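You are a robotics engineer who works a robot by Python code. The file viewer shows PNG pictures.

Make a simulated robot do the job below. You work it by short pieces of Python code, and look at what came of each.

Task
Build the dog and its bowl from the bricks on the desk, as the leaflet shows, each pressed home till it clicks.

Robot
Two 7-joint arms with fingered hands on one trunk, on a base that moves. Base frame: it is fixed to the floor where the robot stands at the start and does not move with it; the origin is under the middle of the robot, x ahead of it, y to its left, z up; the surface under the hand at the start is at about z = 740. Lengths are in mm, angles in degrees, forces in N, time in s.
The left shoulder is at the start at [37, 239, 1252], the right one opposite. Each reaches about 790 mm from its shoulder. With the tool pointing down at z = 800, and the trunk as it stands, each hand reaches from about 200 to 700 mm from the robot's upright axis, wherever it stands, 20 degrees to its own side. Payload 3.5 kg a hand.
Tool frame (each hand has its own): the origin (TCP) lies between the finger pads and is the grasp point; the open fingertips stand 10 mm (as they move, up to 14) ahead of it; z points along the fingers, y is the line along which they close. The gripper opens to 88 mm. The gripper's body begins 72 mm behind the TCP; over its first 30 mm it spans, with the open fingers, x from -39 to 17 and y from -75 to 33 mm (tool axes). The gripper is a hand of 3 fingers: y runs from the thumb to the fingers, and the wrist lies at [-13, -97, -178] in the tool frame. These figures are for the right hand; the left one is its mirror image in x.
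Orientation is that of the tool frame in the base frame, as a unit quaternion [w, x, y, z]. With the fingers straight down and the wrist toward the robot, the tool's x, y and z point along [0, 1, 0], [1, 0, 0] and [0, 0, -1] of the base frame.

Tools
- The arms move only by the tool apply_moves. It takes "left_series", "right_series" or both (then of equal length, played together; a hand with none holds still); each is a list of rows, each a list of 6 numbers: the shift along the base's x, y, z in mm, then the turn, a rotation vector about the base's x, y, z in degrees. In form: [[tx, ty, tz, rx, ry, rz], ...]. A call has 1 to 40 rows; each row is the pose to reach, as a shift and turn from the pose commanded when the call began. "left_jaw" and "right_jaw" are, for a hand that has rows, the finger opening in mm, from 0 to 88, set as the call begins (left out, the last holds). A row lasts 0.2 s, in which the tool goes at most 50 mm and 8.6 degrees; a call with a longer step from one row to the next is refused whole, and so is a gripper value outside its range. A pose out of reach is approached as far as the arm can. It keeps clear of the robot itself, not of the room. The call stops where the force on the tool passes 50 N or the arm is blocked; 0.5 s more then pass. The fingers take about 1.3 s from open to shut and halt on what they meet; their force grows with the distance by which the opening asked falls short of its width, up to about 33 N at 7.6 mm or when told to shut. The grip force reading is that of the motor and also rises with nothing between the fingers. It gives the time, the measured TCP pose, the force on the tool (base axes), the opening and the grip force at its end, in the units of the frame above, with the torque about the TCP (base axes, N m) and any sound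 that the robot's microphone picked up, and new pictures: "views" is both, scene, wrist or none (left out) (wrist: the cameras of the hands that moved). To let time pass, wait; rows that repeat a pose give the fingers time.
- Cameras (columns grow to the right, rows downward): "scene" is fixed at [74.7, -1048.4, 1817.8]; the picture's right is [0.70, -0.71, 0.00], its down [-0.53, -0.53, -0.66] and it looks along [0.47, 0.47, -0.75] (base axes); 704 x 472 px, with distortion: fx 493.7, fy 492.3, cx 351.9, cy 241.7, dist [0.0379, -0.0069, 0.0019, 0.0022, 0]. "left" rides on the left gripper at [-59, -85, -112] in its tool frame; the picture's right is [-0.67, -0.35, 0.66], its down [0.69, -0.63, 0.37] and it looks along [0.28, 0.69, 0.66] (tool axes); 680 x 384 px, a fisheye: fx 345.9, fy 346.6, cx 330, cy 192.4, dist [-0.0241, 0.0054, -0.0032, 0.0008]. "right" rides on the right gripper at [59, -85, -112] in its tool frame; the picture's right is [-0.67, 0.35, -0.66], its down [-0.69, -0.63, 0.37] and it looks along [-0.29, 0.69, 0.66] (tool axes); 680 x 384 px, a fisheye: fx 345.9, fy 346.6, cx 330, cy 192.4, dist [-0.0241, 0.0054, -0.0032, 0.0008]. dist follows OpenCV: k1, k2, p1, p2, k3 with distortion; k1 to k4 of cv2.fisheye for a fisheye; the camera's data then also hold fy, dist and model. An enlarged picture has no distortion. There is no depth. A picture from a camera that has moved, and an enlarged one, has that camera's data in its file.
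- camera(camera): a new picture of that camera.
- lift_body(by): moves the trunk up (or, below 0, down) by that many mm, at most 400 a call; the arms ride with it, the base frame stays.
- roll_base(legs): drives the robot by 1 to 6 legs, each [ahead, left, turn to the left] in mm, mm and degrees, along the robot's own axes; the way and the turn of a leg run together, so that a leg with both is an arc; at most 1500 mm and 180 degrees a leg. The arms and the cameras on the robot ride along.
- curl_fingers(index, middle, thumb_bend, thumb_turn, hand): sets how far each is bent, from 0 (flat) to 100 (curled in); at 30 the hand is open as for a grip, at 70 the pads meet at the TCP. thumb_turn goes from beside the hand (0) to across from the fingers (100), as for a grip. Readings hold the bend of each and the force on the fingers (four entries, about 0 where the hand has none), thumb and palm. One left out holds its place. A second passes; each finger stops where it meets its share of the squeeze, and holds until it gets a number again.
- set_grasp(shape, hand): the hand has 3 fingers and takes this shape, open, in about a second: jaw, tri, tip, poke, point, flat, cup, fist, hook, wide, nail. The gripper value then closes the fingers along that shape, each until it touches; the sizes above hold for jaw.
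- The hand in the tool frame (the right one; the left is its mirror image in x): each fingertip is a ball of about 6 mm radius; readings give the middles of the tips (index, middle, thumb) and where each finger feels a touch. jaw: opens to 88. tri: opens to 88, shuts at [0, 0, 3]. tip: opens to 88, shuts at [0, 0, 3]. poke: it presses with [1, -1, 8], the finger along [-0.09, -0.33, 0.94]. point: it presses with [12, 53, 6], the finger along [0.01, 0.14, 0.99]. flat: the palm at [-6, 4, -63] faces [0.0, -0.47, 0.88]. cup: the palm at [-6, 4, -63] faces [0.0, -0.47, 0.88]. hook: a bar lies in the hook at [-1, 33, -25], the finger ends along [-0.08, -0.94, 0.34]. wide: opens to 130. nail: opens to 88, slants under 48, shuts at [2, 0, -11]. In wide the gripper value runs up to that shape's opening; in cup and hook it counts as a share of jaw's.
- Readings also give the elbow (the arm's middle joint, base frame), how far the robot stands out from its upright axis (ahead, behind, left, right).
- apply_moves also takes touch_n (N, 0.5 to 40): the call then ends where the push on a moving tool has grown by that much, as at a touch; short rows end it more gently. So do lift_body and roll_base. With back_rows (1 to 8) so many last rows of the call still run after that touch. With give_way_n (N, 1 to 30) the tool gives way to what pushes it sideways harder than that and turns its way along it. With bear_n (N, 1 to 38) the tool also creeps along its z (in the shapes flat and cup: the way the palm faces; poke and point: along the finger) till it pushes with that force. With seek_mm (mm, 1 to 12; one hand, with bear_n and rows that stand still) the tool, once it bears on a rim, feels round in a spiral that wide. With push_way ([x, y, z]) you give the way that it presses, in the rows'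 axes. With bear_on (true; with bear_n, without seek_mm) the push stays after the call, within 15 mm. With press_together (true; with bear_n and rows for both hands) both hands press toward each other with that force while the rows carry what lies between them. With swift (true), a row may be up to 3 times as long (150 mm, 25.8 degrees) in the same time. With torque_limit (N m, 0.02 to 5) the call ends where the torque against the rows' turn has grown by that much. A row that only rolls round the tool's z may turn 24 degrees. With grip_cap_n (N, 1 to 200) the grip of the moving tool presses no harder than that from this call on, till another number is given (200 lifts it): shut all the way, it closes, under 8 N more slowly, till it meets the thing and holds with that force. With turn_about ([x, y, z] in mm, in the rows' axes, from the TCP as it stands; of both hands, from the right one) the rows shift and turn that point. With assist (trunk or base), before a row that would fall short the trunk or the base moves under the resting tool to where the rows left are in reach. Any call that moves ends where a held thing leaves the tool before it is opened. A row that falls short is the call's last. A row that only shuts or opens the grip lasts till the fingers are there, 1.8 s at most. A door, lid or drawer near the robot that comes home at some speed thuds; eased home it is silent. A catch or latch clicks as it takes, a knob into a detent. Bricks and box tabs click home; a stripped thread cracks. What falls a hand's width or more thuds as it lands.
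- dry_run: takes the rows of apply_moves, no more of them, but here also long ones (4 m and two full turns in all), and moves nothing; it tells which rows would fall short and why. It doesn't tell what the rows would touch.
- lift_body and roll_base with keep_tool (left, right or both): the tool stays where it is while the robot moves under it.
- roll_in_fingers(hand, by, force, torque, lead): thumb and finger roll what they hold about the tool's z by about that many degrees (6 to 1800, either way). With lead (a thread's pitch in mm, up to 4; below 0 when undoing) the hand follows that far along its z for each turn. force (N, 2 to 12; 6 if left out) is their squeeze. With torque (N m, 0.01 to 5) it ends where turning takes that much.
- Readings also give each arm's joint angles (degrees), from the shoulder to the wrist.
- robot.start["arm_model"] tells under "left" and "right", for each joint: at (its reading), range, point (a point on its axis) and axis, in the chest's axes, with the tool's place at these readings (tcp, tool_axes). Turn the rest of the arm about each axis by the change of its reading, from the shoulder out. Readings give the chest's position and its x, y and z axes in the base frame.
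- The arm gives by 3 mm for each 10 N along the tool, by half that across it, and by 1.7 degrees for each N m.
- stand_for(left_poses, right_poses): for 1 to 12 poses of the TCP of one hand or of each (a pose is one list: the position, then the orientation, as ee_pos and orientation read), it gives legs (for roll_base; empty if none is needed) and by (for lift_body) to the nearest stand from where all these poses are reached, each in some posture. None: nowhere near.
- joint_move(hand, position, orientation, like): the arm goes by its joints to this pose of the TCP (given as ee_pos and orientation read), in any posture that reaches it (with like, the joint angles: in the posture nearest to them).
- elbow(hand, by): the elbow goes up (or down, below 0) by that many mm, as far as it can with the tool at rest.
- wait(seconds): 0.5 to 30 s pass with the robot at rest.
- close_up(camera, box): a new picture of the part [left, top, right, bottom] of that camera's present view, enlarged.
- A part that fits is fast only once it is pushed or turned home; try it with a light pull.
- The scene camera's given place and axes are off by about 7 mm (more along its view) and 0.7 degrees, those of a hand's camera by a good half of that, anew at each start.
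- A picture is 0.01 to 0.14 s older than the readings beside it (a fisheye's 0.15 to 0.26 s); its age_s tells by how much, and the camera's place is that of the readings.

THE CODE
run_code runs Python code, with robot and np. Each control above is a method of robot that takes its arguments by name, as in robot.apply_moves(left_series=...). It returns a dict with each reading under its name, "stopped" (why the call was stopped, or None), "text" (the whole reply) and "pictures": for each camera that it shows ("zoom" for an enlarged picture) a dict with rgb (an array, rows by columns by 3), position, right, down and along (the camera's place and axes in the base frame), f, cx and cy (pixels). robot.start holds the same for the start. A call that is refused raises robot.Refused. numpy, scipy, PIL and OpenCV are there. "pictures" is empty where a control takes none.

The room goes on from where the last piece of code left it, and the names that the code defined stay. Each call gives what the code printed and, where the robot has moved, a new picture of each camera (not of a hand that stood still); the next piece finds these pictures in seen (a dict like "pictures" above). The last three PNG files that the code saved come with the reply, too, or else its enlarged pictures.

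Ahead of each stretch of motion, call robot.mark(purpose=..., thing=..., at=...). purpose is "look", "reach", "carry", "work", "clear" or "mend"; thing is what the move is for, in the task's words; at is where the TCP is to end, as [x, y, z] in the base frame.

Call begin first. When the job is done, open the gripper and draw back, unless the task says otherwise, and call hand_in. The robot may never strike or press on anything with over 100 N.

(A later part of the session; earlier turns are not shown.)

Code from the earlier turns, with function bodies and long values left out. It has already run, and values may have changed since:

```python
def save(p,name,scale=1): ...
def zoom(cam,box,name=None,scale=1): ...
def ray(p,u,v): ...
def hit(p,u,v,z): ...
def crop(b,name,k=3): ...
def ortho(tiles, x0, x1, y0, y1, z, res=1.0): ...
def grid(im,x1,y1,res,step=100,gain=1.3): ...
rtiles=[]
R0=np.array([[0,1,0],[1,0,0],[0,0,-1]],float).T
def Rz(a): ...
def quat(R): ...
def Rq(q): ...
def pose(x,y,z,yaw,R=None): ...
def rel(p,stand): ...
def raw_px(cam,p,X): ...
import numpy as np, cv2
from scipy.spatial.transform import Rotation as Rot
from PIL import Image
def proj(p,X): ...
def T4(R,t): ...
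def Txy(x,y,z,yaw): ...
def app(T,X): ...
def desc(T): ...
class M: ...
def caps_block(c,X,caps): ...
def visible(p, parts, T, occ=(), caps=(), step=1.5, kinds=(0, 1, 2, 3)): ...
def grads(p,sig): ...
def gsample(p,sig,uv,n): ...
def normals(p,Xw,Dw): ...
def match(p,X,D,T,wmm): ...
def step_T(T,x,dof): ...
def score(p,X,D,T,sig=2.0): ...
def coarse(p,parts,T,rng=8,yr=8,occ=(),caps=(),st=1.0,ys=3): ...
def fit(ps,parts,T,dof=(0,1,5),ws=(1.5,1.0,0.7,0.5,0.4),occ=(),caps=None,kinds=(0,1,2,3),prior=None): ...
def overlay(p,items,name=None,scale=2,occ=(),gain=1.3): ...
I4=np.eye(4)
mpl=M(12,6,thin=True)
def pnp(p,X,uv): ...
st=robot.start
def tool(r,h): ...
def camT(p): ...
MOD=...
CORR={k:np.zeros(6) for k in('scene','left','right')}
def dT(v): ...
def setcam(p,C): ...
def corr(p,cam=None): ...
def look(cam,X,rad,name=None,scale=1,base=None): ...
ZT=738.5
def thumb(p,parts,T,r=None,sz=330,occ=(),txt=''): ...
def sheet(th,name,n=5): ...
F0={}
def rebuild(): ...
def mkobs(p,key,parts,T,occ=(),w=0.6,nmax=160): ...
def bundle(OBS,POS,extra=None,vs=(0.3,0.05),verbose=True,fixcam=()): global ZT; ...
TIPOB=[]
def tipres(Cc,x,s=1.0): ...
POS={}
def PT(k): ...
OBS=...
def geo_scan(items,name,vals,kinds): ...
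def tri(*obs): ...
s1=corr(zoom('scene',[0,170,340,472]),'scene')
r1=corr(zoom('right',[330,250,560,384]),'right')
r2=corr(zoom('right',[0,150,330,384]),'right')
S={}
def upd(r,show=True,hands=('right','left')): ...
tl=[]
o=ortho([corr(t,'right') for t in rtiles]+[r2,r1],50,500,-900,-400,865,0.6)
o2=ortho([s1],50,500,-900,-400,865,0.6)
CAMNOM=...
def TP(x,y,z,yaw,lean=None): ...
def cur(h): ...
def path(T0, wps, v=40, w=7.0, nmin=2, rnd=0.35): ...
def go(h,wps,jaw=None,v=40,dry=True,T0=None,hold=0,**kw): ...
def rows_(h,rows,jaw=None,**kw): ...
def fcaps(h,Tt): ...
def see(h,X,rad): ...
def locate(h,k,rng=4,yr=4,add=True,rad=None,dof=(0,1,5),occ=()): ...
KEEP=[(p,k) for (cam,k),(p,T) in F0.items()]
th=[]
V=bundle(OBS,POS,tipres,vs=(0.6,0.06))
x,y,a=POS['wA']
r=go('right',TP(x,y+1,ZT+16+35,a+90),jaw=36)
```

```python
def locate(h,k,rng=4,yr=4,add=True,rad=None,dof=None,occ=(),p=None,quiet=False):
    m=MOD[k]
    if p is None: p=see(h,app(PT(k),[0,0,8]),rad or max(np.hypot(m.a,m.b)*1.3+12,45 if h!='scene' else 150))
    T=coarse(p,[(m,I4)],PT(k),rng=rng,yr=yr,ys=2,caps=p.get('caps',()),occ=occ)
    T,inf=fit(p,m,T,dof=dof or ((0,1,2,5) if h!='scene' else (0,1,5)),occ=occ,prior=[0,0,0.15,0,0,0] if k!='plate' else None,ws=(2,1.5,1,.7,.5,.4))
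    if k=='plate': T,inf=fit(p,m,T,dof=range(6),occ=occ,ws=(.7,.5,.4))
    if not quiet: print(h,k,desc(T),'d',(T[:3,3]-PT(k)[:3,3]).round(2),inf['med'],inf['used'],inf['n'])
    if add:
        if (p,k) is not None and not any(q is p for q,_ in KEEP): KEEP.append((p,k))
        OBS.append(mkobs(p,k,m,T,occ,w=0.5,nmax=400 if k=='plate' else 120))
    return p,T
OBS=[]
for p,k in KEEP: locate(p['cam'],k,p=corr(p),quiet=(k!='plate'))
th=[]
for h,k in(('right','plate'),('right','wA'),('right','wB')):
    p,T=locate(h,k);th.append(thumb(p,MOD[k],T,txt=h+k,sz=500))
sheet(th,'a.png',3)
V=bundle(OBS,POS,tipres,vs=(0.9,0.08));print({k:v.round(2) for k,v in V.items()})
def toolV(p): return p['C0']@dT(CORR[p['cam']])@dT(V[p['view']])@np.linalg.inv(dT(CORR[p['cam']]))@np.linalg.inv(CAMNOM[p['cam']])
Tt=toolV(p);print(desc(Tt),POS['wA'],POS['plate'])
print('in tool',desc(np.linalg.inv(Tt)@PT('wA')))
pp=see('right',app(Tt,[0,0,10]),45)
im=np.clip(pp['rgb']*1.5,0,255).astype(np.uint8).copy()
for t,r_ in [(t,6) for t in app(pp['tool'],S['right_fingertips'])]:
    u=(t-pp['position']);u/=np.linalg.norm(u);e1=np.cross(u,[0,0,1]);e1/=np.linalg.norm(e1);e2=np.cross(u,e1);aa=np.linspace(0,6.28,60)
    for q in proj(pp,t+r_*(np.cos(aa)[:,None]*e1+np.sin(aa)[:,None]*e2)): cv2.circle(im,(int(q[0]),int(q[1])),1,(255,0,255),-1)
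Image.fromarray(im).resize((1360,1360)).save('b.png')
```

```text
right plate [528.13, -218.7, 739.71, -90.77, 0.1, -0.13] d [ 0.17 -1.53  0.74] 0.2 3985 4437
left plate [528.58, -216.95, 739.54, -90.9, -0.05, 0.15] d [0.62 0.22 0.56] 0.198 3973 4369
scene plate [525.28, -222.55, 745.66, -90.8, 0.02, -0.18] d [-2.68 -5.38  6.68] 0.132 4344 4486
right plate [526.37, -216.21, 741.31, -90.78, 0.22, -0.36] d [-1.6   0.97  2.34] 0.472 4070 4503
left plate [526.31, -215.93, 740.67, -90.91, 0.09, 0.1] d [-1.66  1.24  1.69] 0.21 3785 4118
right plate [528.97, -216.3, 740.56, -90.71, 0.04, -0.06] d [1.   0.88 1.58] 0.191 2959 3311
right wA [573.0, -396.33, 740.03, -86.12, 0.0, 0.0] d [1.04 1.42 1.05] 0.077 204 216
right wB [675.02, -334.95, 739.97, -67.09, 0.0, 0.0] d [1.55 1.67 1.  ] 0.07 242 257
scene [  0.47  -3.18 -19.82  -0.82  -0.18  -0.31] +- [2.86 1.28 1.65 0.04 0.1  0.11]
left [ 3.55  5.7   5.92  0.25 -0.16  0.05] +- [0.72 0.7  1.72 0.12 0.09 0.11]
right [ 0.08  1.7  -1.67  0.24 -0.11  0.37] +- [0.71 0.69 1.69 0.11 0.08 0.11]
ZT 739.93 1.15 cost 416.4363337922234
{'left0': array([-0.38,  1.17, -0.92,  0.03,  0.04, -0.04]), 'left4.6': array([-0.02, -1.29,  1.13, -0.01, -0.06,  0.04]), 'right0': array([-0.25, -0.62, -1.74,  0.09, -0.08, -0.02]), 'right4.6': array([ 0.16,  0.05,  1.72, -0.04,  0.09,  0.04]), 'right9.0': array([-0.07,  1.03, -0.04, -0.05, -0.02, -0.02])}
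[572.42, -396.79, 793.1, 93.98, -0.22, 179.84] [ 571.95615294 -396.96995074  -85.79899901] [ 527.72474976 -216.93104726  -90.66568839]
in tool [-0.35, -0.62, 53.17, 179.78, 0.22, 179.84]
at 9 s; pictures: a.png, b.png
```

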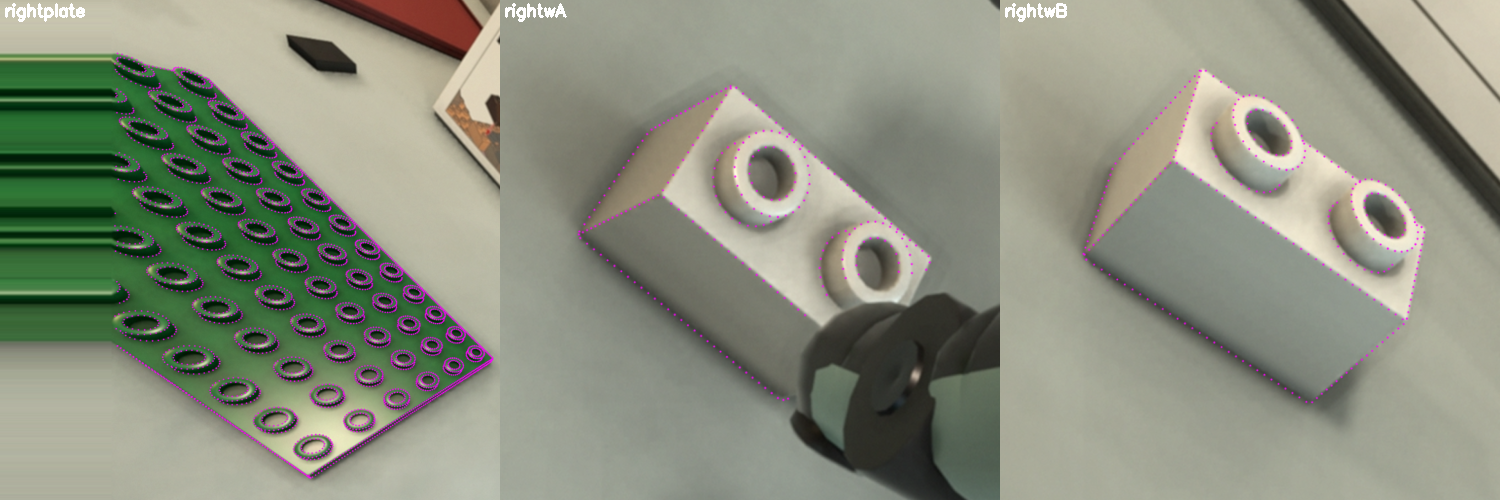

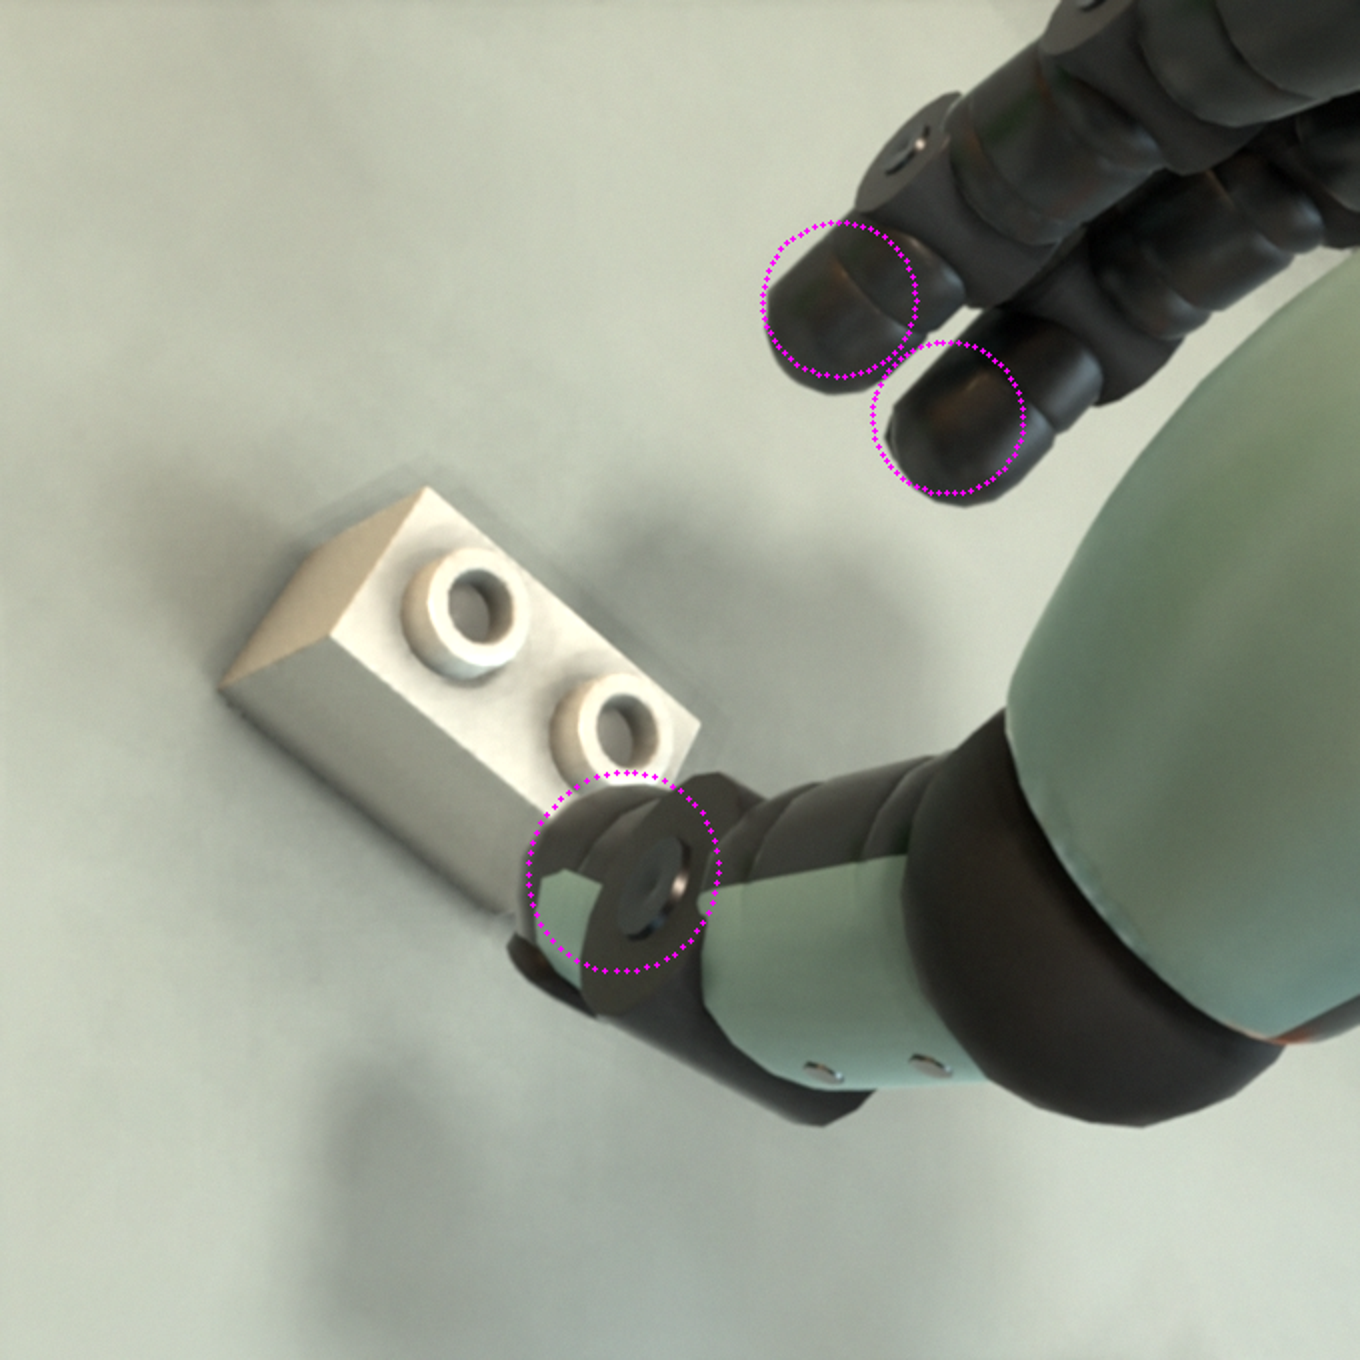

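```python
def corr(p,cam=None):
    if 'C0' not in p: p['C0']=camT(p);p['cam']=cam
    C=p['C0']@dT(CORR[p['cam']])
    v=p.get('view',p['cam']+'0')
    if v in V and p.get('useV'): C=C@dT(V[v])
    setcam(p,C);return p
old=TIPOB;TIPOB=[]
for (h,C0,X,uv),i in zip(old,(0,1,0,1)): TIPOB.append((h,CAMNOM[h],np.array(st[h+'_fingertips'][i]),uv))
for i,(u,v) in {0:(843/2,318/2),1:(963/2,430/2)}.items(): TIPOB.append(('right',CAMNOM['right'],np.array(S['right_fingertips'][i]),np.array([(u-pp['cx'])/pp['f'],(v-pp['cy'])/pp['f']])))
def recal(n=1):
    global OBS,V
    for _ in range(n):
        OBS=[]
        for p,k in KEEP:
            p['useV']=True;corr(p);T,inf=fit(p,MOD[k],PT(k),dof=(0,1,2,5),ws=(1,.6,.4),prior=[0,0,.3,0,0,0],occ=p.get('occ',()))
            OBS.append(mkobs(p,k,MOD[k],T,p.get('occ',()),w=0.45,nmax=400 if k=='plate' else 120))
            if k=='plate': print(p.get('view'),inf['med'],end='; ')
        V=bundle(OBS,POS,lambda Cc,x:tipres(Cc,x,0.6),vs=(0.9,0.08))
recal(2)
print({k:v.round(2) for k,v in V.items()})
Tt=toolV(p);print(desc(Tt),POS['wA'],POS['plate'])
B_t=np.linalg.inv(Tt)@PT('wA');print('in tool',desc(B_t))
x,y,a=POS['wA']
goal=TP(x,y,ZT+16.3,a+90)@T4(np.eye(3),[1,0,0])
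robot.mark(purpose='reach',thing='white 1x2 brick (first leg)',at=goal[:3,3].round().tolist())
r=go('right',goal,T0=Tt,v=25)
r=rows_('right',[[0,0,0]],jaw=0)
print(r['text'])
```

```text
None 0.201; None 0.203; None 0.134; right4.6 0.46; left4.6 0.218; right9.0 0.193; scene [  2.09  -3.5  -17.55  -0.82  -0.24  -0.37] +- [2.53 1.18 1.37 0.04 0.09 0.1 ]
left [ 3.96  6.22  7.36  0.18 -0.18  0.  ] +- [0.52 0.5  1.41 0.11 0.09 0.11]
right [-0.51  0.92 -0.15  0.31 -0.17  0.31] +- [0.4  0.43 1.37 0.11 0.08 0.1 ]
ZT 738.73 0.93 cost 431.03749554609965
None 0.201; None 0.202; None 0.134; right4.6 0.466; left4.6 0.219; right9.0 0.192; scene [  2.02  -3.31 -17.42  -0.81  -0.24  -0.37] +- [2.53 1.18 1.37 0.04 0.09 0.1 ]
left [ 3.97  6.21  7.32  0.17 -0.18  0.  ] +- [0.52 0.5  1.41 0.11 0.09 0.1 ]
right [-0.49  0.9  -0.17  0.3  -0.18  0.31] +- [0.4  0.43 1.37 0.11 0.08 0.1 ]
ZT 738.73 0.93 cost 428.1151073582997
{'left0': array([-0.55,  1.02, -1.05,  0.03,  0.04, -0.04]), 'left4.6': array([-0.33, -1.43,  1.25, -0.01, -0.07,  0.04]), 'right0': array([-0.31, -0.32, -1.91,  0.07, -0.08, -0.01]), 'right4.6': array([ 0.19,  0.17,  1.9 , -0.02,  0.06,  0.03]), 'right9.0': array([-0.34,  1.04, -0.01, -0.07,  0.  , -0.01])}
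[572.33, -396.69, 792.92, 93.96, -0.21, 179.83] [ 573.15076642 -396.06386586  -85.85791898] [ 528.69144472 -216.11919552  -90.59305961]
in tool [0.36, 0.7, 54.2, 179.81, 0.21, 179.83]
t 10.1 stopped None
  right [573.2, -394.4, 754.2] [4.5 0.3 0. ] F [0.2, -0.1, -0.2] T [0.0, -0.02, 0.0] w 36.2 g 0.1 elb [221.9, -539.0, 977.9]
  > right joints allow a turn about the tool's z of : [60.0, -120.0]
t 11.6 stopped None
  right [571.8, -394.6, 753.8] [4.5 0.3 0. ] F [0.4, 0.7, 0.0] T [0.0, 0.0, -0.03] w 11.8 g 33.2 elb [222.2, -537.1, 978.8]
  > left_mean force : [0.01, -0.1, 0.18]
  > right_mean force : [0.24, 0.12, -0.05]
  > right_touch : [[3.1, 7.2, 3.4], [-9.4, 5.7, 3.2], [0.2, -8.9, 1.8]]
  > right joints allow a turn about the tool's z of : [60.0, -120.0]
time_s: 11.6
left_ee_pos: [545.9, -11.7, 916.0]
left_orientation: [0.0, 0.707, 0.707, 0.0]
left_ft_force: [-0.2, 0.2, -0.1]
left_mean force: [0.01, -0.1, 0.18]
left_torque: [0.0, 0.0, -0.02]
left_grip_width: 87.8
left_grasp_force: 0.0
left_shape: jaw
left_bend: [30.0, 30.0, 30.0, 97.0]
left_finger forces: [0.1, 0.0, 0.1, 0.1, 0.0, 0.0]
left_fingertips: [[-4.8, 49.3, 2.1], [9.3, 49.8, 3.8], [0.2, -49.7, 1.2]]
left_joint angles: [38.0, 52.9, -54.8, 120.7, 51.2, -92.4, 98.2]
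left_elbow: [312.1, 254.7, 1106.7]
right_ee_pos: [571.8, -394.6, 753.8]
right_orientation: [-0.002, 0.679, 0.734, -0.002]
right_ft_force: [0.4, 0.7, 0.0]
right_mean force: [0.24, 0.12, -0.05]
right_torque: [0.0, 0.0, -0.03]
right_grip_width: 11.8
right_grasp_force: 33.2
right_shape: jaw
right_bend: [67.0, 67.0, 64.0, 100.0]
right_finger forces: [16.2, 7.0, 0.0, 0.0, 22.9, 0.0]
right_fingertips: [[2.8, 9.5, 3.3], [-9.1, 9.7, 3.6], [1.2, -12.4, 2.2]]
right_touch: [[3.1, 7.2, 3.4], [-9.4, 5.7, 3.2], [0.2, -8.9, 1.8]]
right_joint angles: [13.3, 24.4, -27.8, 88.4, 25.6, -62.5, 47.2]
right_elbow: [222.2, -537.1, 978.8]
right joints allow a turn about the tool's z of: [60.0, -120.0]
trunk travel left (down, up): [-324.0, 131.0]
robot x, y, heading: [110.7, -188.5, 0.1]
stands out: [507.0, 258.0, 515.0, 423.0]
chest position: [96.4, -190.7, 1249.0]
chest axes: [[0.9988, 0.0003, -0.0485], [-0.0003, 1.0, -0.0002], [0.0485, 0.0002, 0.9988]]
at 12 s; pictures: scene, right
```

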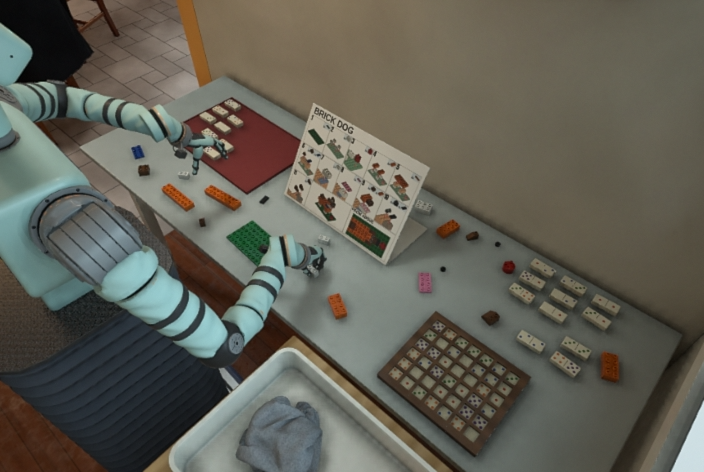

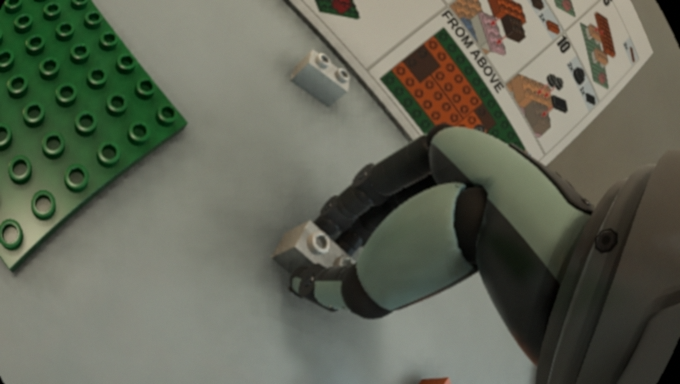

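```python
def held(h,m,Tin,name='a.png',rad=None,rng=2,yr=8,occ=(),dof=range(6),mask=None,prior=(0,0,.1,.03,.03,0)):
    # Tin: guess in the tool frame; returns pose in the tool frame
    p=see(h,app(cur(h)@Tin,[0,0,m.h/2]),rad or np.hypot(m.a,m.b)+14)
    if mask is not None: setmask(p,mask)
    T=p['tool']@Tin
    if rng: T=coarse(p,[(m,I4)],T,rng=rng,yr=yr,ys=2,caps=p['caps'],st=0.5,occ=occ)
    T,inf=fit(p,m,T,dof=dof,ws=(1.5,1,.7,.5,.4,.3),prior=prior,occ=occ)
    Th=np.linalg.inv(p['tool'])@T
    if name: overlay(p,[(m,T)],name,2,occ)
    print('held: world',desc(T),'tool',desc(Th),inf['med'],inf['used'],inf['n'])
    return Th,p
def setmask(p,polys):
    mk=np.zeros(p['rgb'].shape[:2],np.uint8)
    for q in polys: cv2.fillPoly(mk,[np.int32(np.array(q)/2)],1)
    p['mask']=mk
Th,ph=held('right',MOD['wA'],np.linalg.inv(goal)@PT('wA'))
```

```text
held: world [575.59, -395.86, 737.4, -85.07, -1.0, 0.38] tool [-1.61, 0.15, 16.45, 179.46, 0.97, -179.28] 0.036 151 157
at 12 s; pictures: a.png
```

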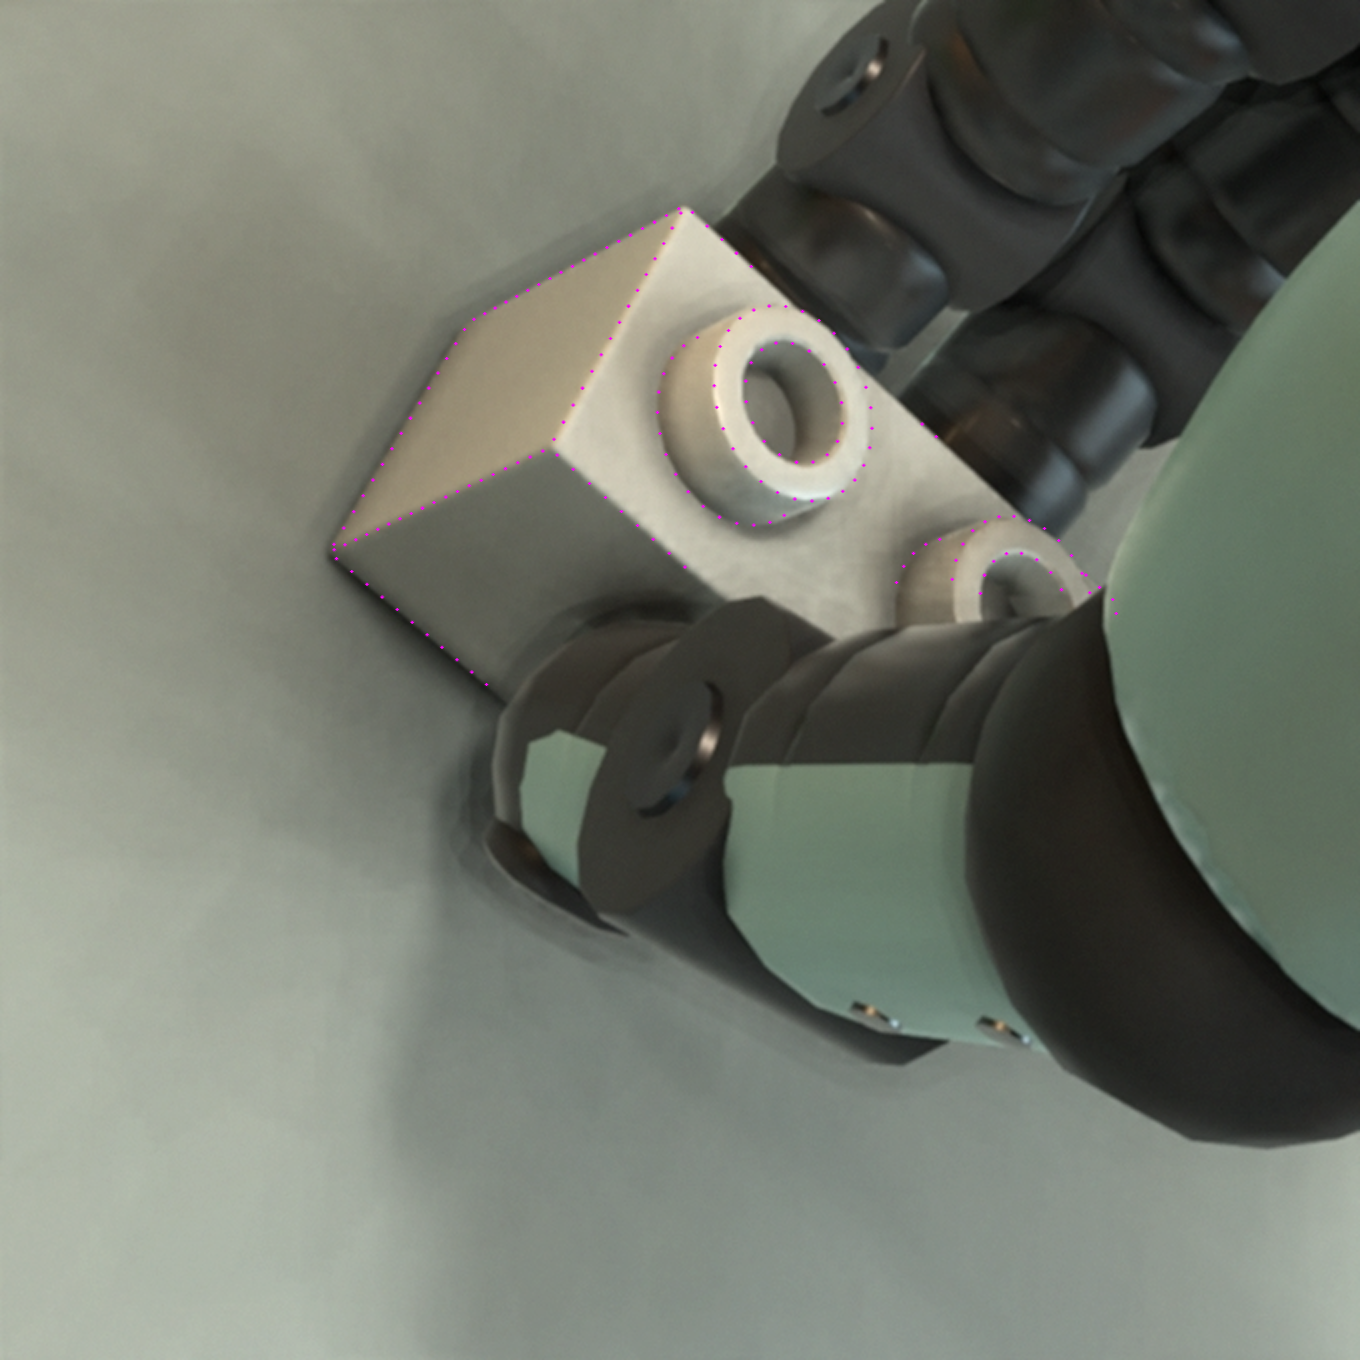

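```python
HB,HP=19.2,6.3
BUILT=[(mpl,I4)]
def slot(i,j,z,yaw=0): return Txy((i-5.5)*16,(j-2.5)*16,z,yaw)
TPL=PT('plate')
def up(T,d): T=T.copy();T[2,3]+=d;return T
def seeplate(h,near,rad=70,occ_tool=(),name=None,rng=3,parts=None,dof=range(6),mask=None,prior=None):
    # returns the plate's pose in the frame of this picture's readings, and the picture
    p=see(h,near,rad);occ=[(m,p['tool']@T) for m,T in occ_tool]
    if mask is not None: setmask(p,mask)
    parts=parts or BUILT
    T=TPL.copy()
    if rng: T=coarse(p,parts,T,rng=rng,yr=0,occ=occ,caps=p['caps'],st=0.75)
    T,inf=fit(p,parts,T,dof=(0,1,2,5),ws=(1.5,1.2,1,.7),occ=occ)
    T,inf=fit(p,parts,T,dof=dof,ws=(.7,.5,.4),occ=occ,prior=prior)
    if name: overlay(p,[(parts,T)],name,2,occ)
    print('plate',desc(T),inf['med'],inf['used'],inf['n'])
    return T,p
def offs(Tp,p,Th,sl):
    W=p['tool']@Th;Tg=Tp@sl
    e=W[:3,3]-Tg[:3,3];rv=Rot.from_matrix(W[:3,:3]@Tg[:3,:3].T).as_rotvec(degrees=True)
    print('brick - seat: xyz',e.round(2),'rot',rv.round(2))
    return Tg@np.linalg.inv(Th)   # tool pose when seated
sl=slot(6.5,4,HP)
seat=TPL@sl@np.linalg.inv(Th)
robot.mark(purpose='carry',thing='white 1x2 brick (first leg)',at=seat[:3,3].round().tolist())
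c0=cur('right')
r=go('right',[up(c0,38),up(seat,36),up(seat,9)],v=38)
Th,ph=held('right',MOD['wA'],Th,rng=0)
Tp,pp=seeplate('right',(TPL@sl)[:3,3],70,[(MOD['wA'],Th)],'b.png')
seat=offs(Tp,pp,Th,sl)
```

```text
t 13.7 stopped None
  right [551.9, -231.7, 772.4] [-1.3  0.5  0.6] F [-0.3, 0.3, 0.5] T [0.0, 0.01, 0.0] w 7.7 g 32.3 elb [255.3, -452.2, 970.2]
  > right_touch : [[4.9, 7.2, 2.9], [-13.9, 5.2, 3.8], [1.8, -9.1, 1.4]]
  > right joints allow a turn about the tool's z of : [30.0, -140.0]
held: world [555.02, -232.34, 756.73, -93.78, -0.91, -1.93] tool [-1.79, 0.38, 16.01, -177.45, 1.58, 178.52] 0.047 152 157
plate [529.63, -216.15, 739.53, -90.58, -0.09, 0.08] 0.09 2215 2397
brick - seat: xyz [ 1.57  0.04 10.84] rot [-0.74  2.04 -3.22]
at 14 s; pictures: scene, right, a.png, b.png
```

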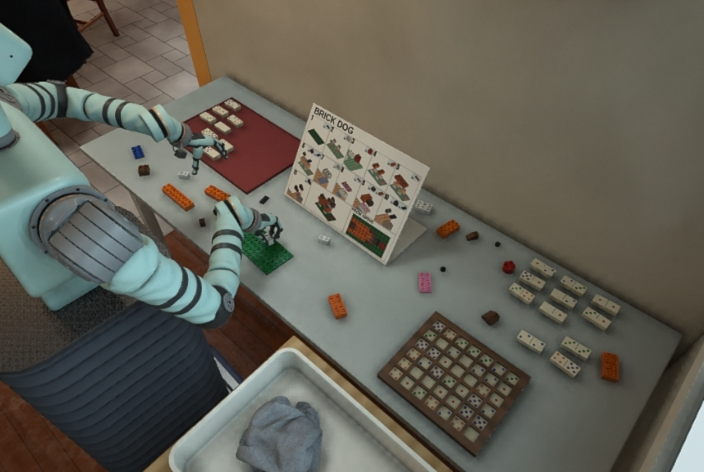

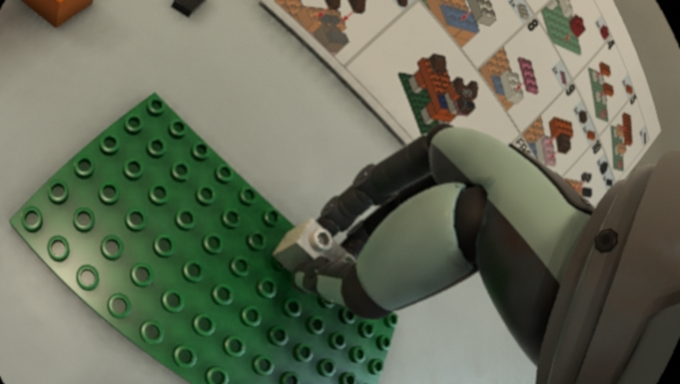

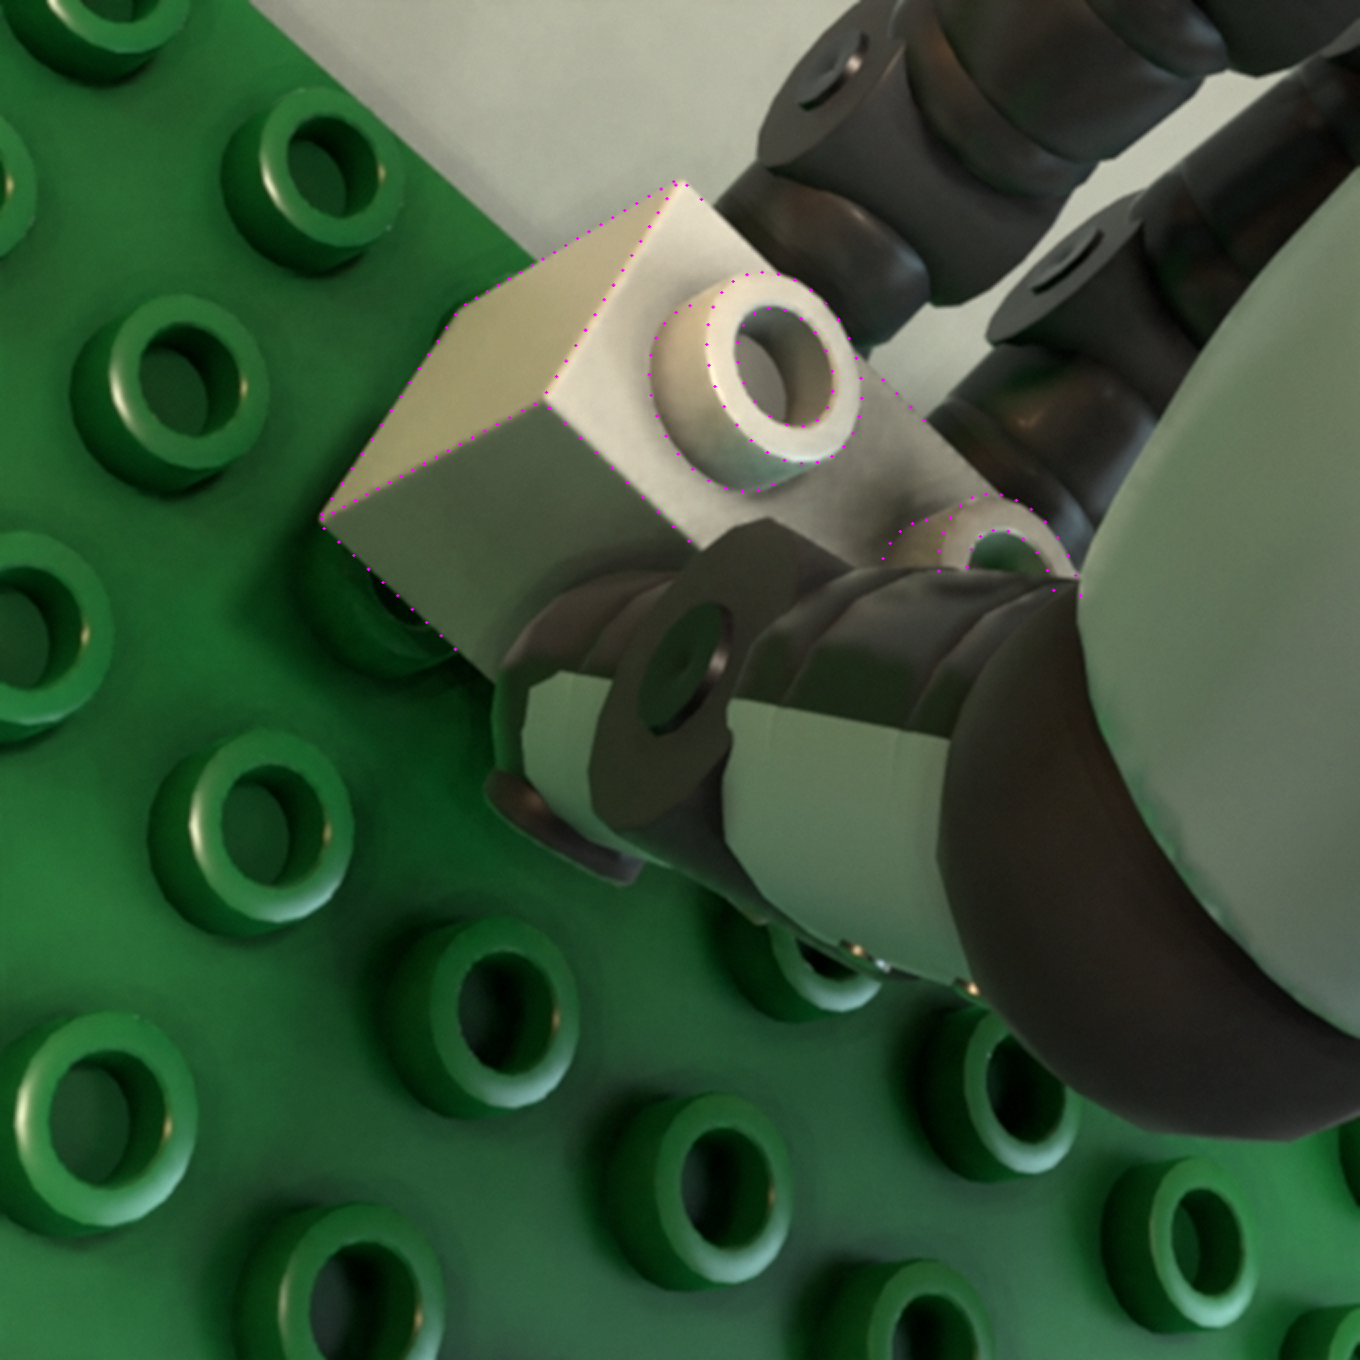

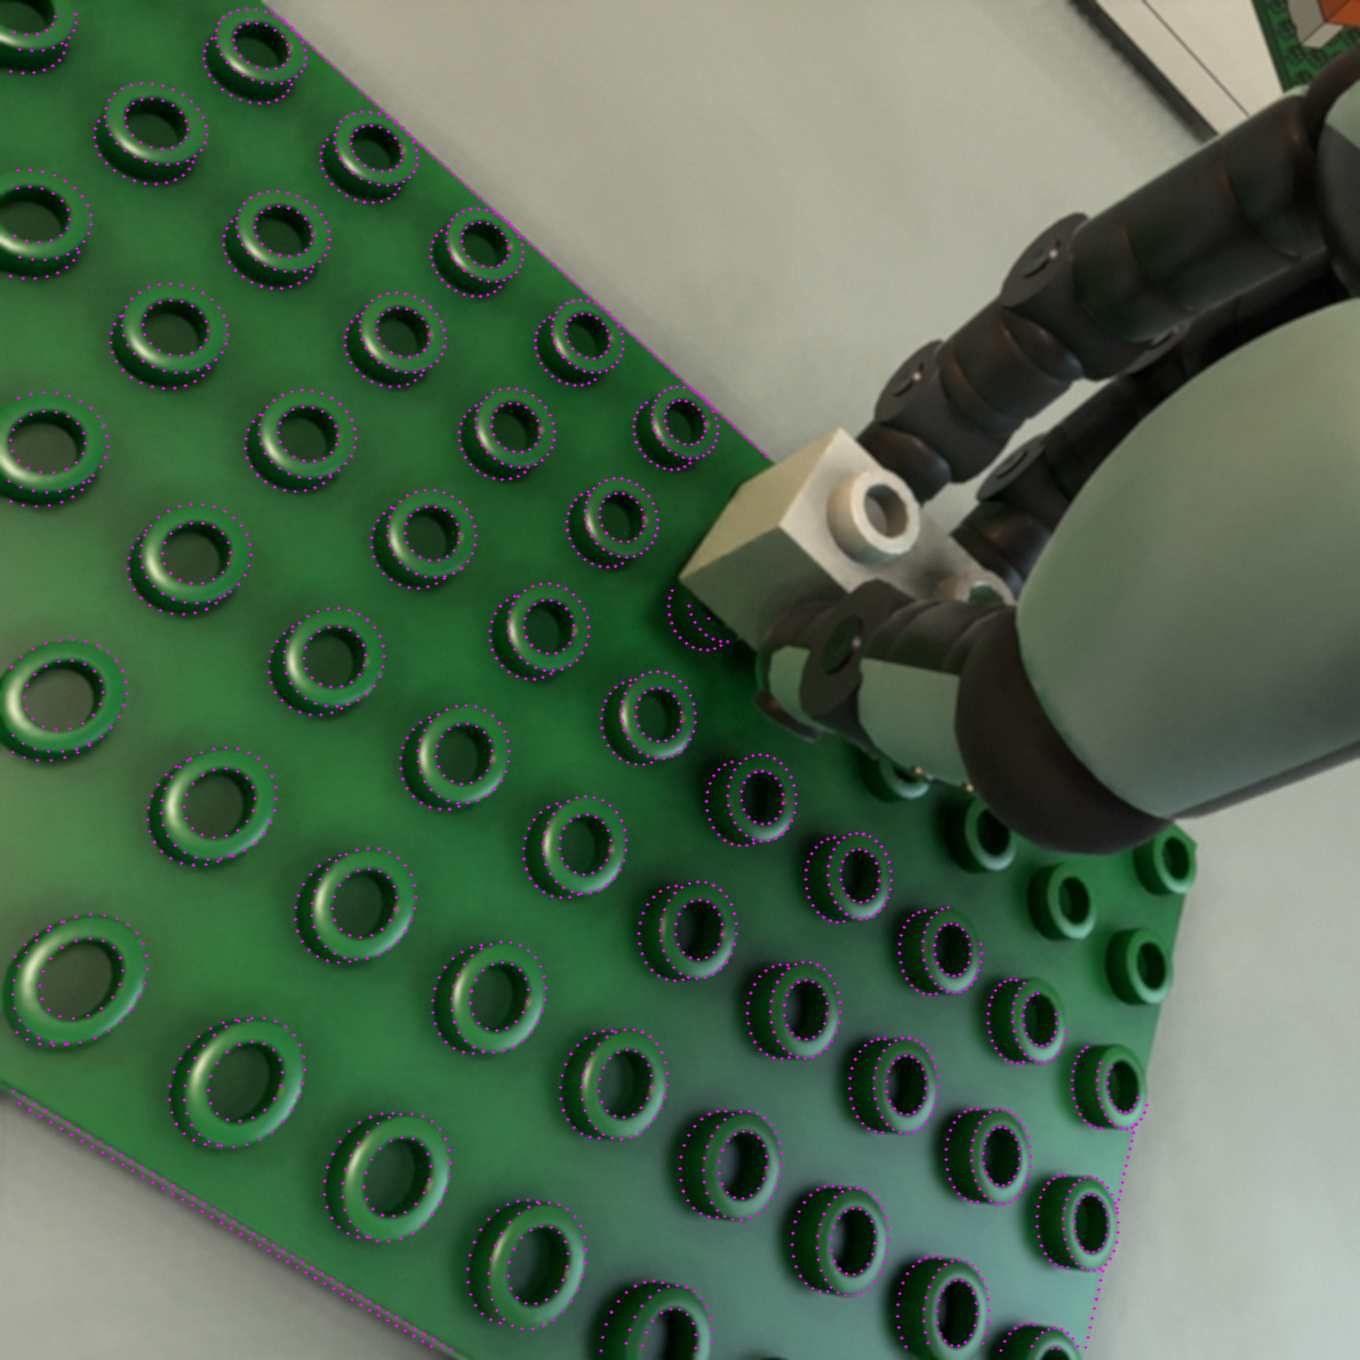

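```python
def fing(h): print('  tips',S[h+'_fingertips'],'touch',S.get(h+'_touch'),'ff',S[h+'_finger forces'],'bend',S[h+'_bend'])
fing('right')
robot.mark(purpose='work',thing='white 1x2 brick (first leg)',at=seat[:3,3].round().tolist())
r=go('right',up(seat,5.6),T0=pp['tool'],v=10)
fing('right')
Th,ph=held('right',MOD['wA'],Th,rng=0)
Tp,pp=seeplate('right',(TPL@sl)[:3,3],70,[(MOD['wA'],Th)])
seat=offs(Tp,pp,Th,sl)
```

```text
tips [[5.4, 10.5, 2.9], [-11.8, 7.6, 2.6], [2.1, -12.4, 2.6]] touch [[4.9, 7.2, 2.9], [-13.9, 5.2, 3.8], [1.8, -9.1, 1.4]] ff [21.9, 8.7, 0.0, 0.0, 30.6, 0.1] bend [67.0, 69.0, 64.0, 100.0]
t 14.6 stopped None
  right [551.1, -231.9, 765.8] [ 1.8 -1.3  1.4] F [1.1, 0.8, 0.4] T [0.0, -0.02, -0.03] w 7.6 g 32.9 elb [255.9, -463.6, 970.5]
  > right_touch : [[5.5, 7.2, 2.7], [-11.1, 6.0, 3.3], [1.7, -8.7, 2.4]]
  > right joints allow a turn about the tool's z of : [30.0, -60.0]
  tips [[5.4, 10.5, 2.9], [-11.3, 8.2, 2.2], [2.1, -12.4, 2.6]] touch [[5.5, 7.2, 2.7], [-11.1, 6.0, 3.3], [1.7, -8.7, 2.4]] ff [22.2, 8.2, 0.0, 0.0, 30.5, 0.0] bend [67.0, 68.0, 64.0, 100.0]
held: world [553.46, -231.58, 750.74, -92.95, 0.9, -0.34] tool [-0.43, 0.4, 15.93, -175.24, 0.71, 178.29] 0.047 151 160
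plate [529.66, -217.28, 738.81, -90.49, -0.24, -0.15] 0.088 2150 2327
brick - seat: xyz [-0.08  1.88  5.62] rot [ 1.14  0.15 -2.46]
at 15 s; pictures: scene, right, a.png
```

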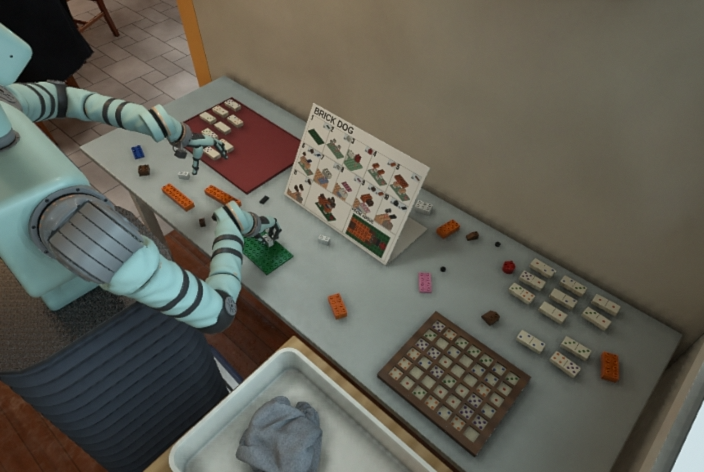

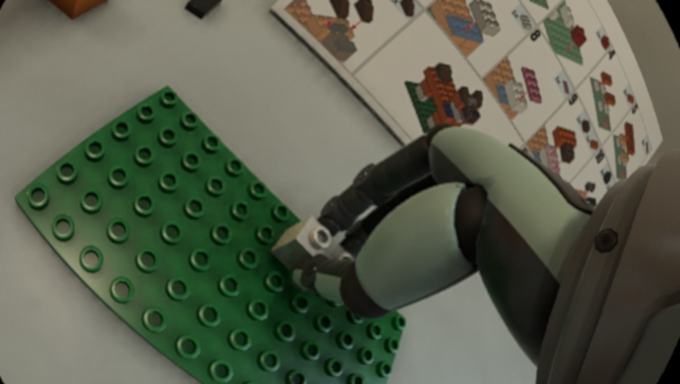

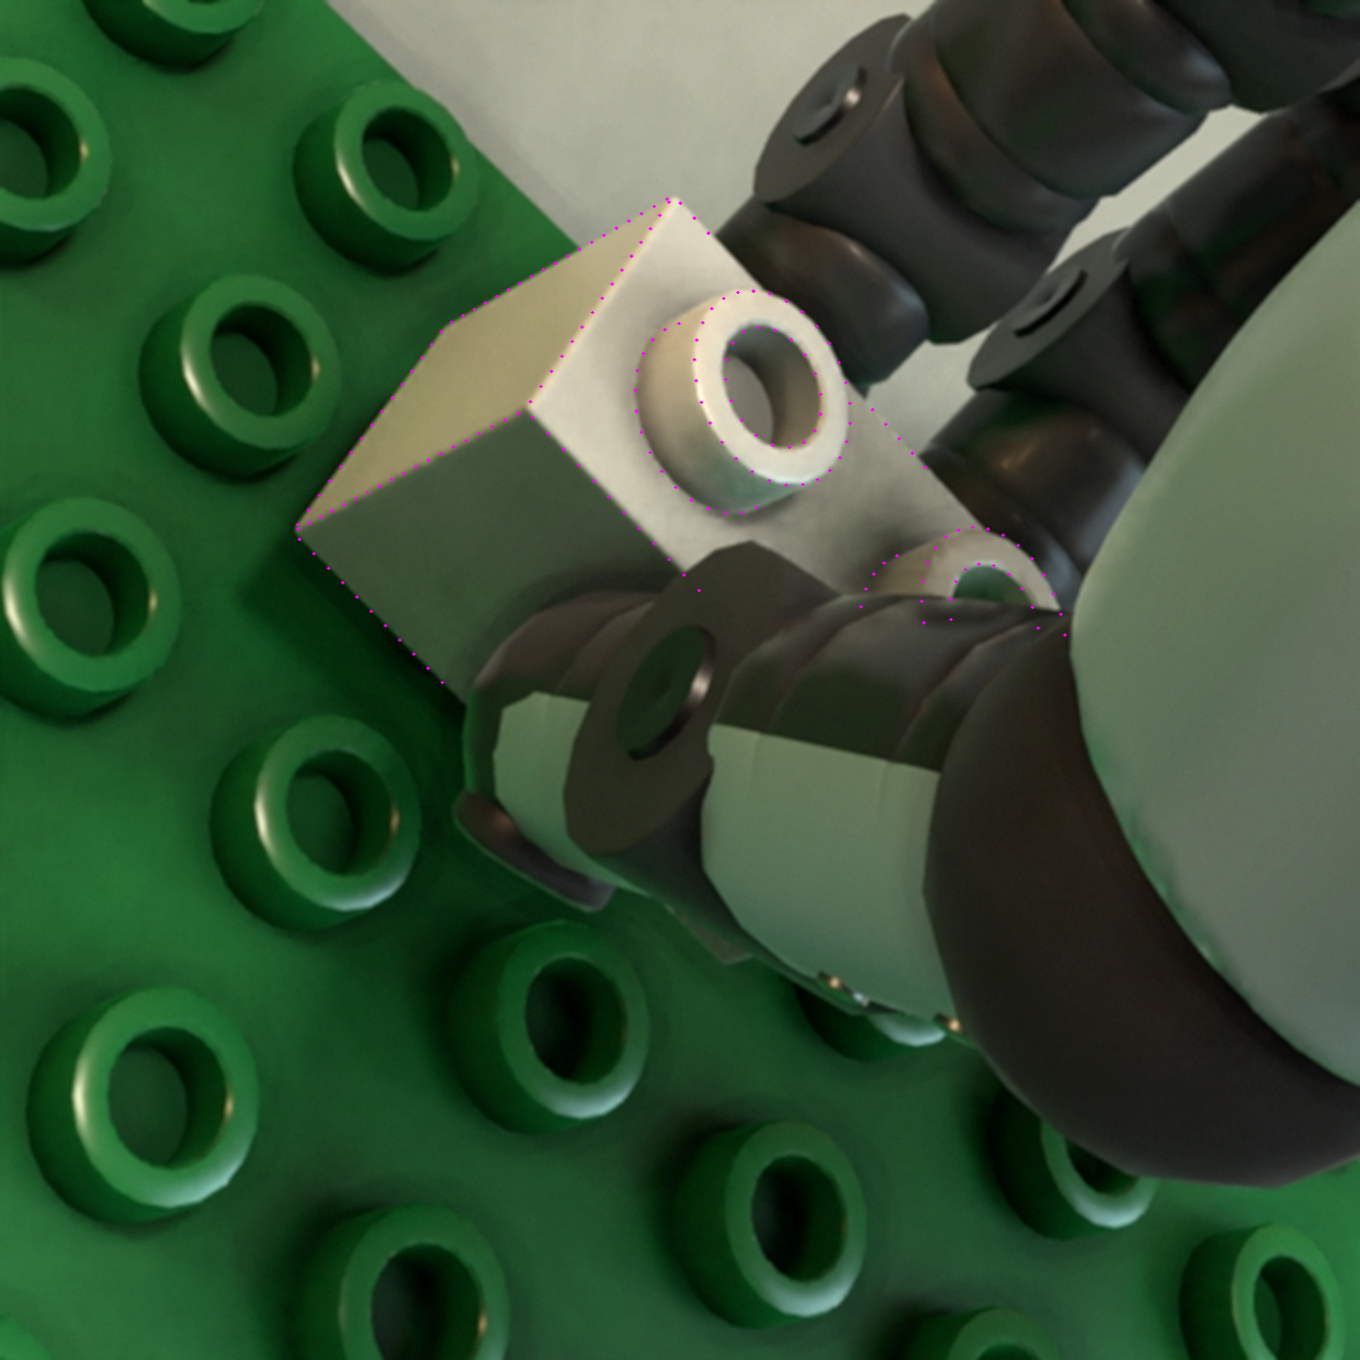

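```python
Th,ph=held('right',MOD['wA'],Th,rng=0,name=None)
Tp,pp=seeplate('right',(TPL@sl)[:3,3],70,[(MOD['wA'],Th)])
seat=offs(Tp,pp,Th,sl)
rw=path(pp['tool'],[up(seat,5.0)],v=10)
last=np.array(rw[-1]);rw+=[(last+[0,0,-d,0,0,0]).tolist() for d in (1.5,3,4.5,6,7.5)]
r=rows_('right',rw,touch_n=6)
fing('right')
Th,ph=held('right',MOD['wA'],Th,rng=0)
Tp,pp=seeplate('right',(TPL@sl)[:3,3],70,[(MOD['wA'],Th)])
seat=offs(Tp,pp,Th,sl)
```

```text
held: world [553.49, -231.57, 750.71, -92.96, 0.92, -0.3] tool [-0.42, 0.43, 15.96, -175.23, 0.69, 178.33] 0.051 151 160
plate [529.66, -217.28, 738.81, -90.49, -0.24, -0.15] 0.088 2155 2327
brick - seat: xyz [-0.05  1.89  5.6 ] rot [ 1.17  0.12 -2.47]
t 16.5 stopped stopped in row 7 (right hand): the force on the tool changed by as much as was asked; the commanded pose now lies on the row's line, as far along as the tool got
  right [552.0, -233.1, 763.7] [ 4.3 -1.7  0.3] F [0.3, 0.8, 2.3] T [0.0, -0.03, 0.02] w 8.4 g 32.9 elb [255.7, -466.4, 971.4]
  > right_touch : [[5.1, 6.8, 2.9], [-8.0, 8.7, 2.3], [-1.0, -8.4, 2.4]]
  > right joints allow a turn about the tool's z of : [30.0, -60.0]
  > stopped in row 7 (right hand) : the force on the tool changed by as much as was asked; the commanded pose now lies on the row's line, as far along as the tool got
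  tips [[5.5, 9.5, 2.8], [-7.9, 10.5, 2.9], [-2.1, -11.2, 1.9]] touch [[5.1, 6.8, 2.9], [-8.0, 8.7, 2.3], [-1.0, -8.4, 2.4]] ff [19.5, 11.7, 0.1, 0.1, 30.9, 0.0] bend [68.0, 66.0, 64.0, 100.0]
held: world [552.83, -234.32, 748.04, -83.27, 1.56, -1.32] tool [-1.15, -0.44, 15.51, 177.57, -1.34, 177.04] 0.062 106 167
plate [529.05, -217.01, 738.67, -90.74, -0.16, -0.02] 0.09 2189 2354
brick - seat: xyz [-0.01 -1.01  3.04] rot [1.65 1.38 7.48]
at 17 s; pictures: scene, a.png
```

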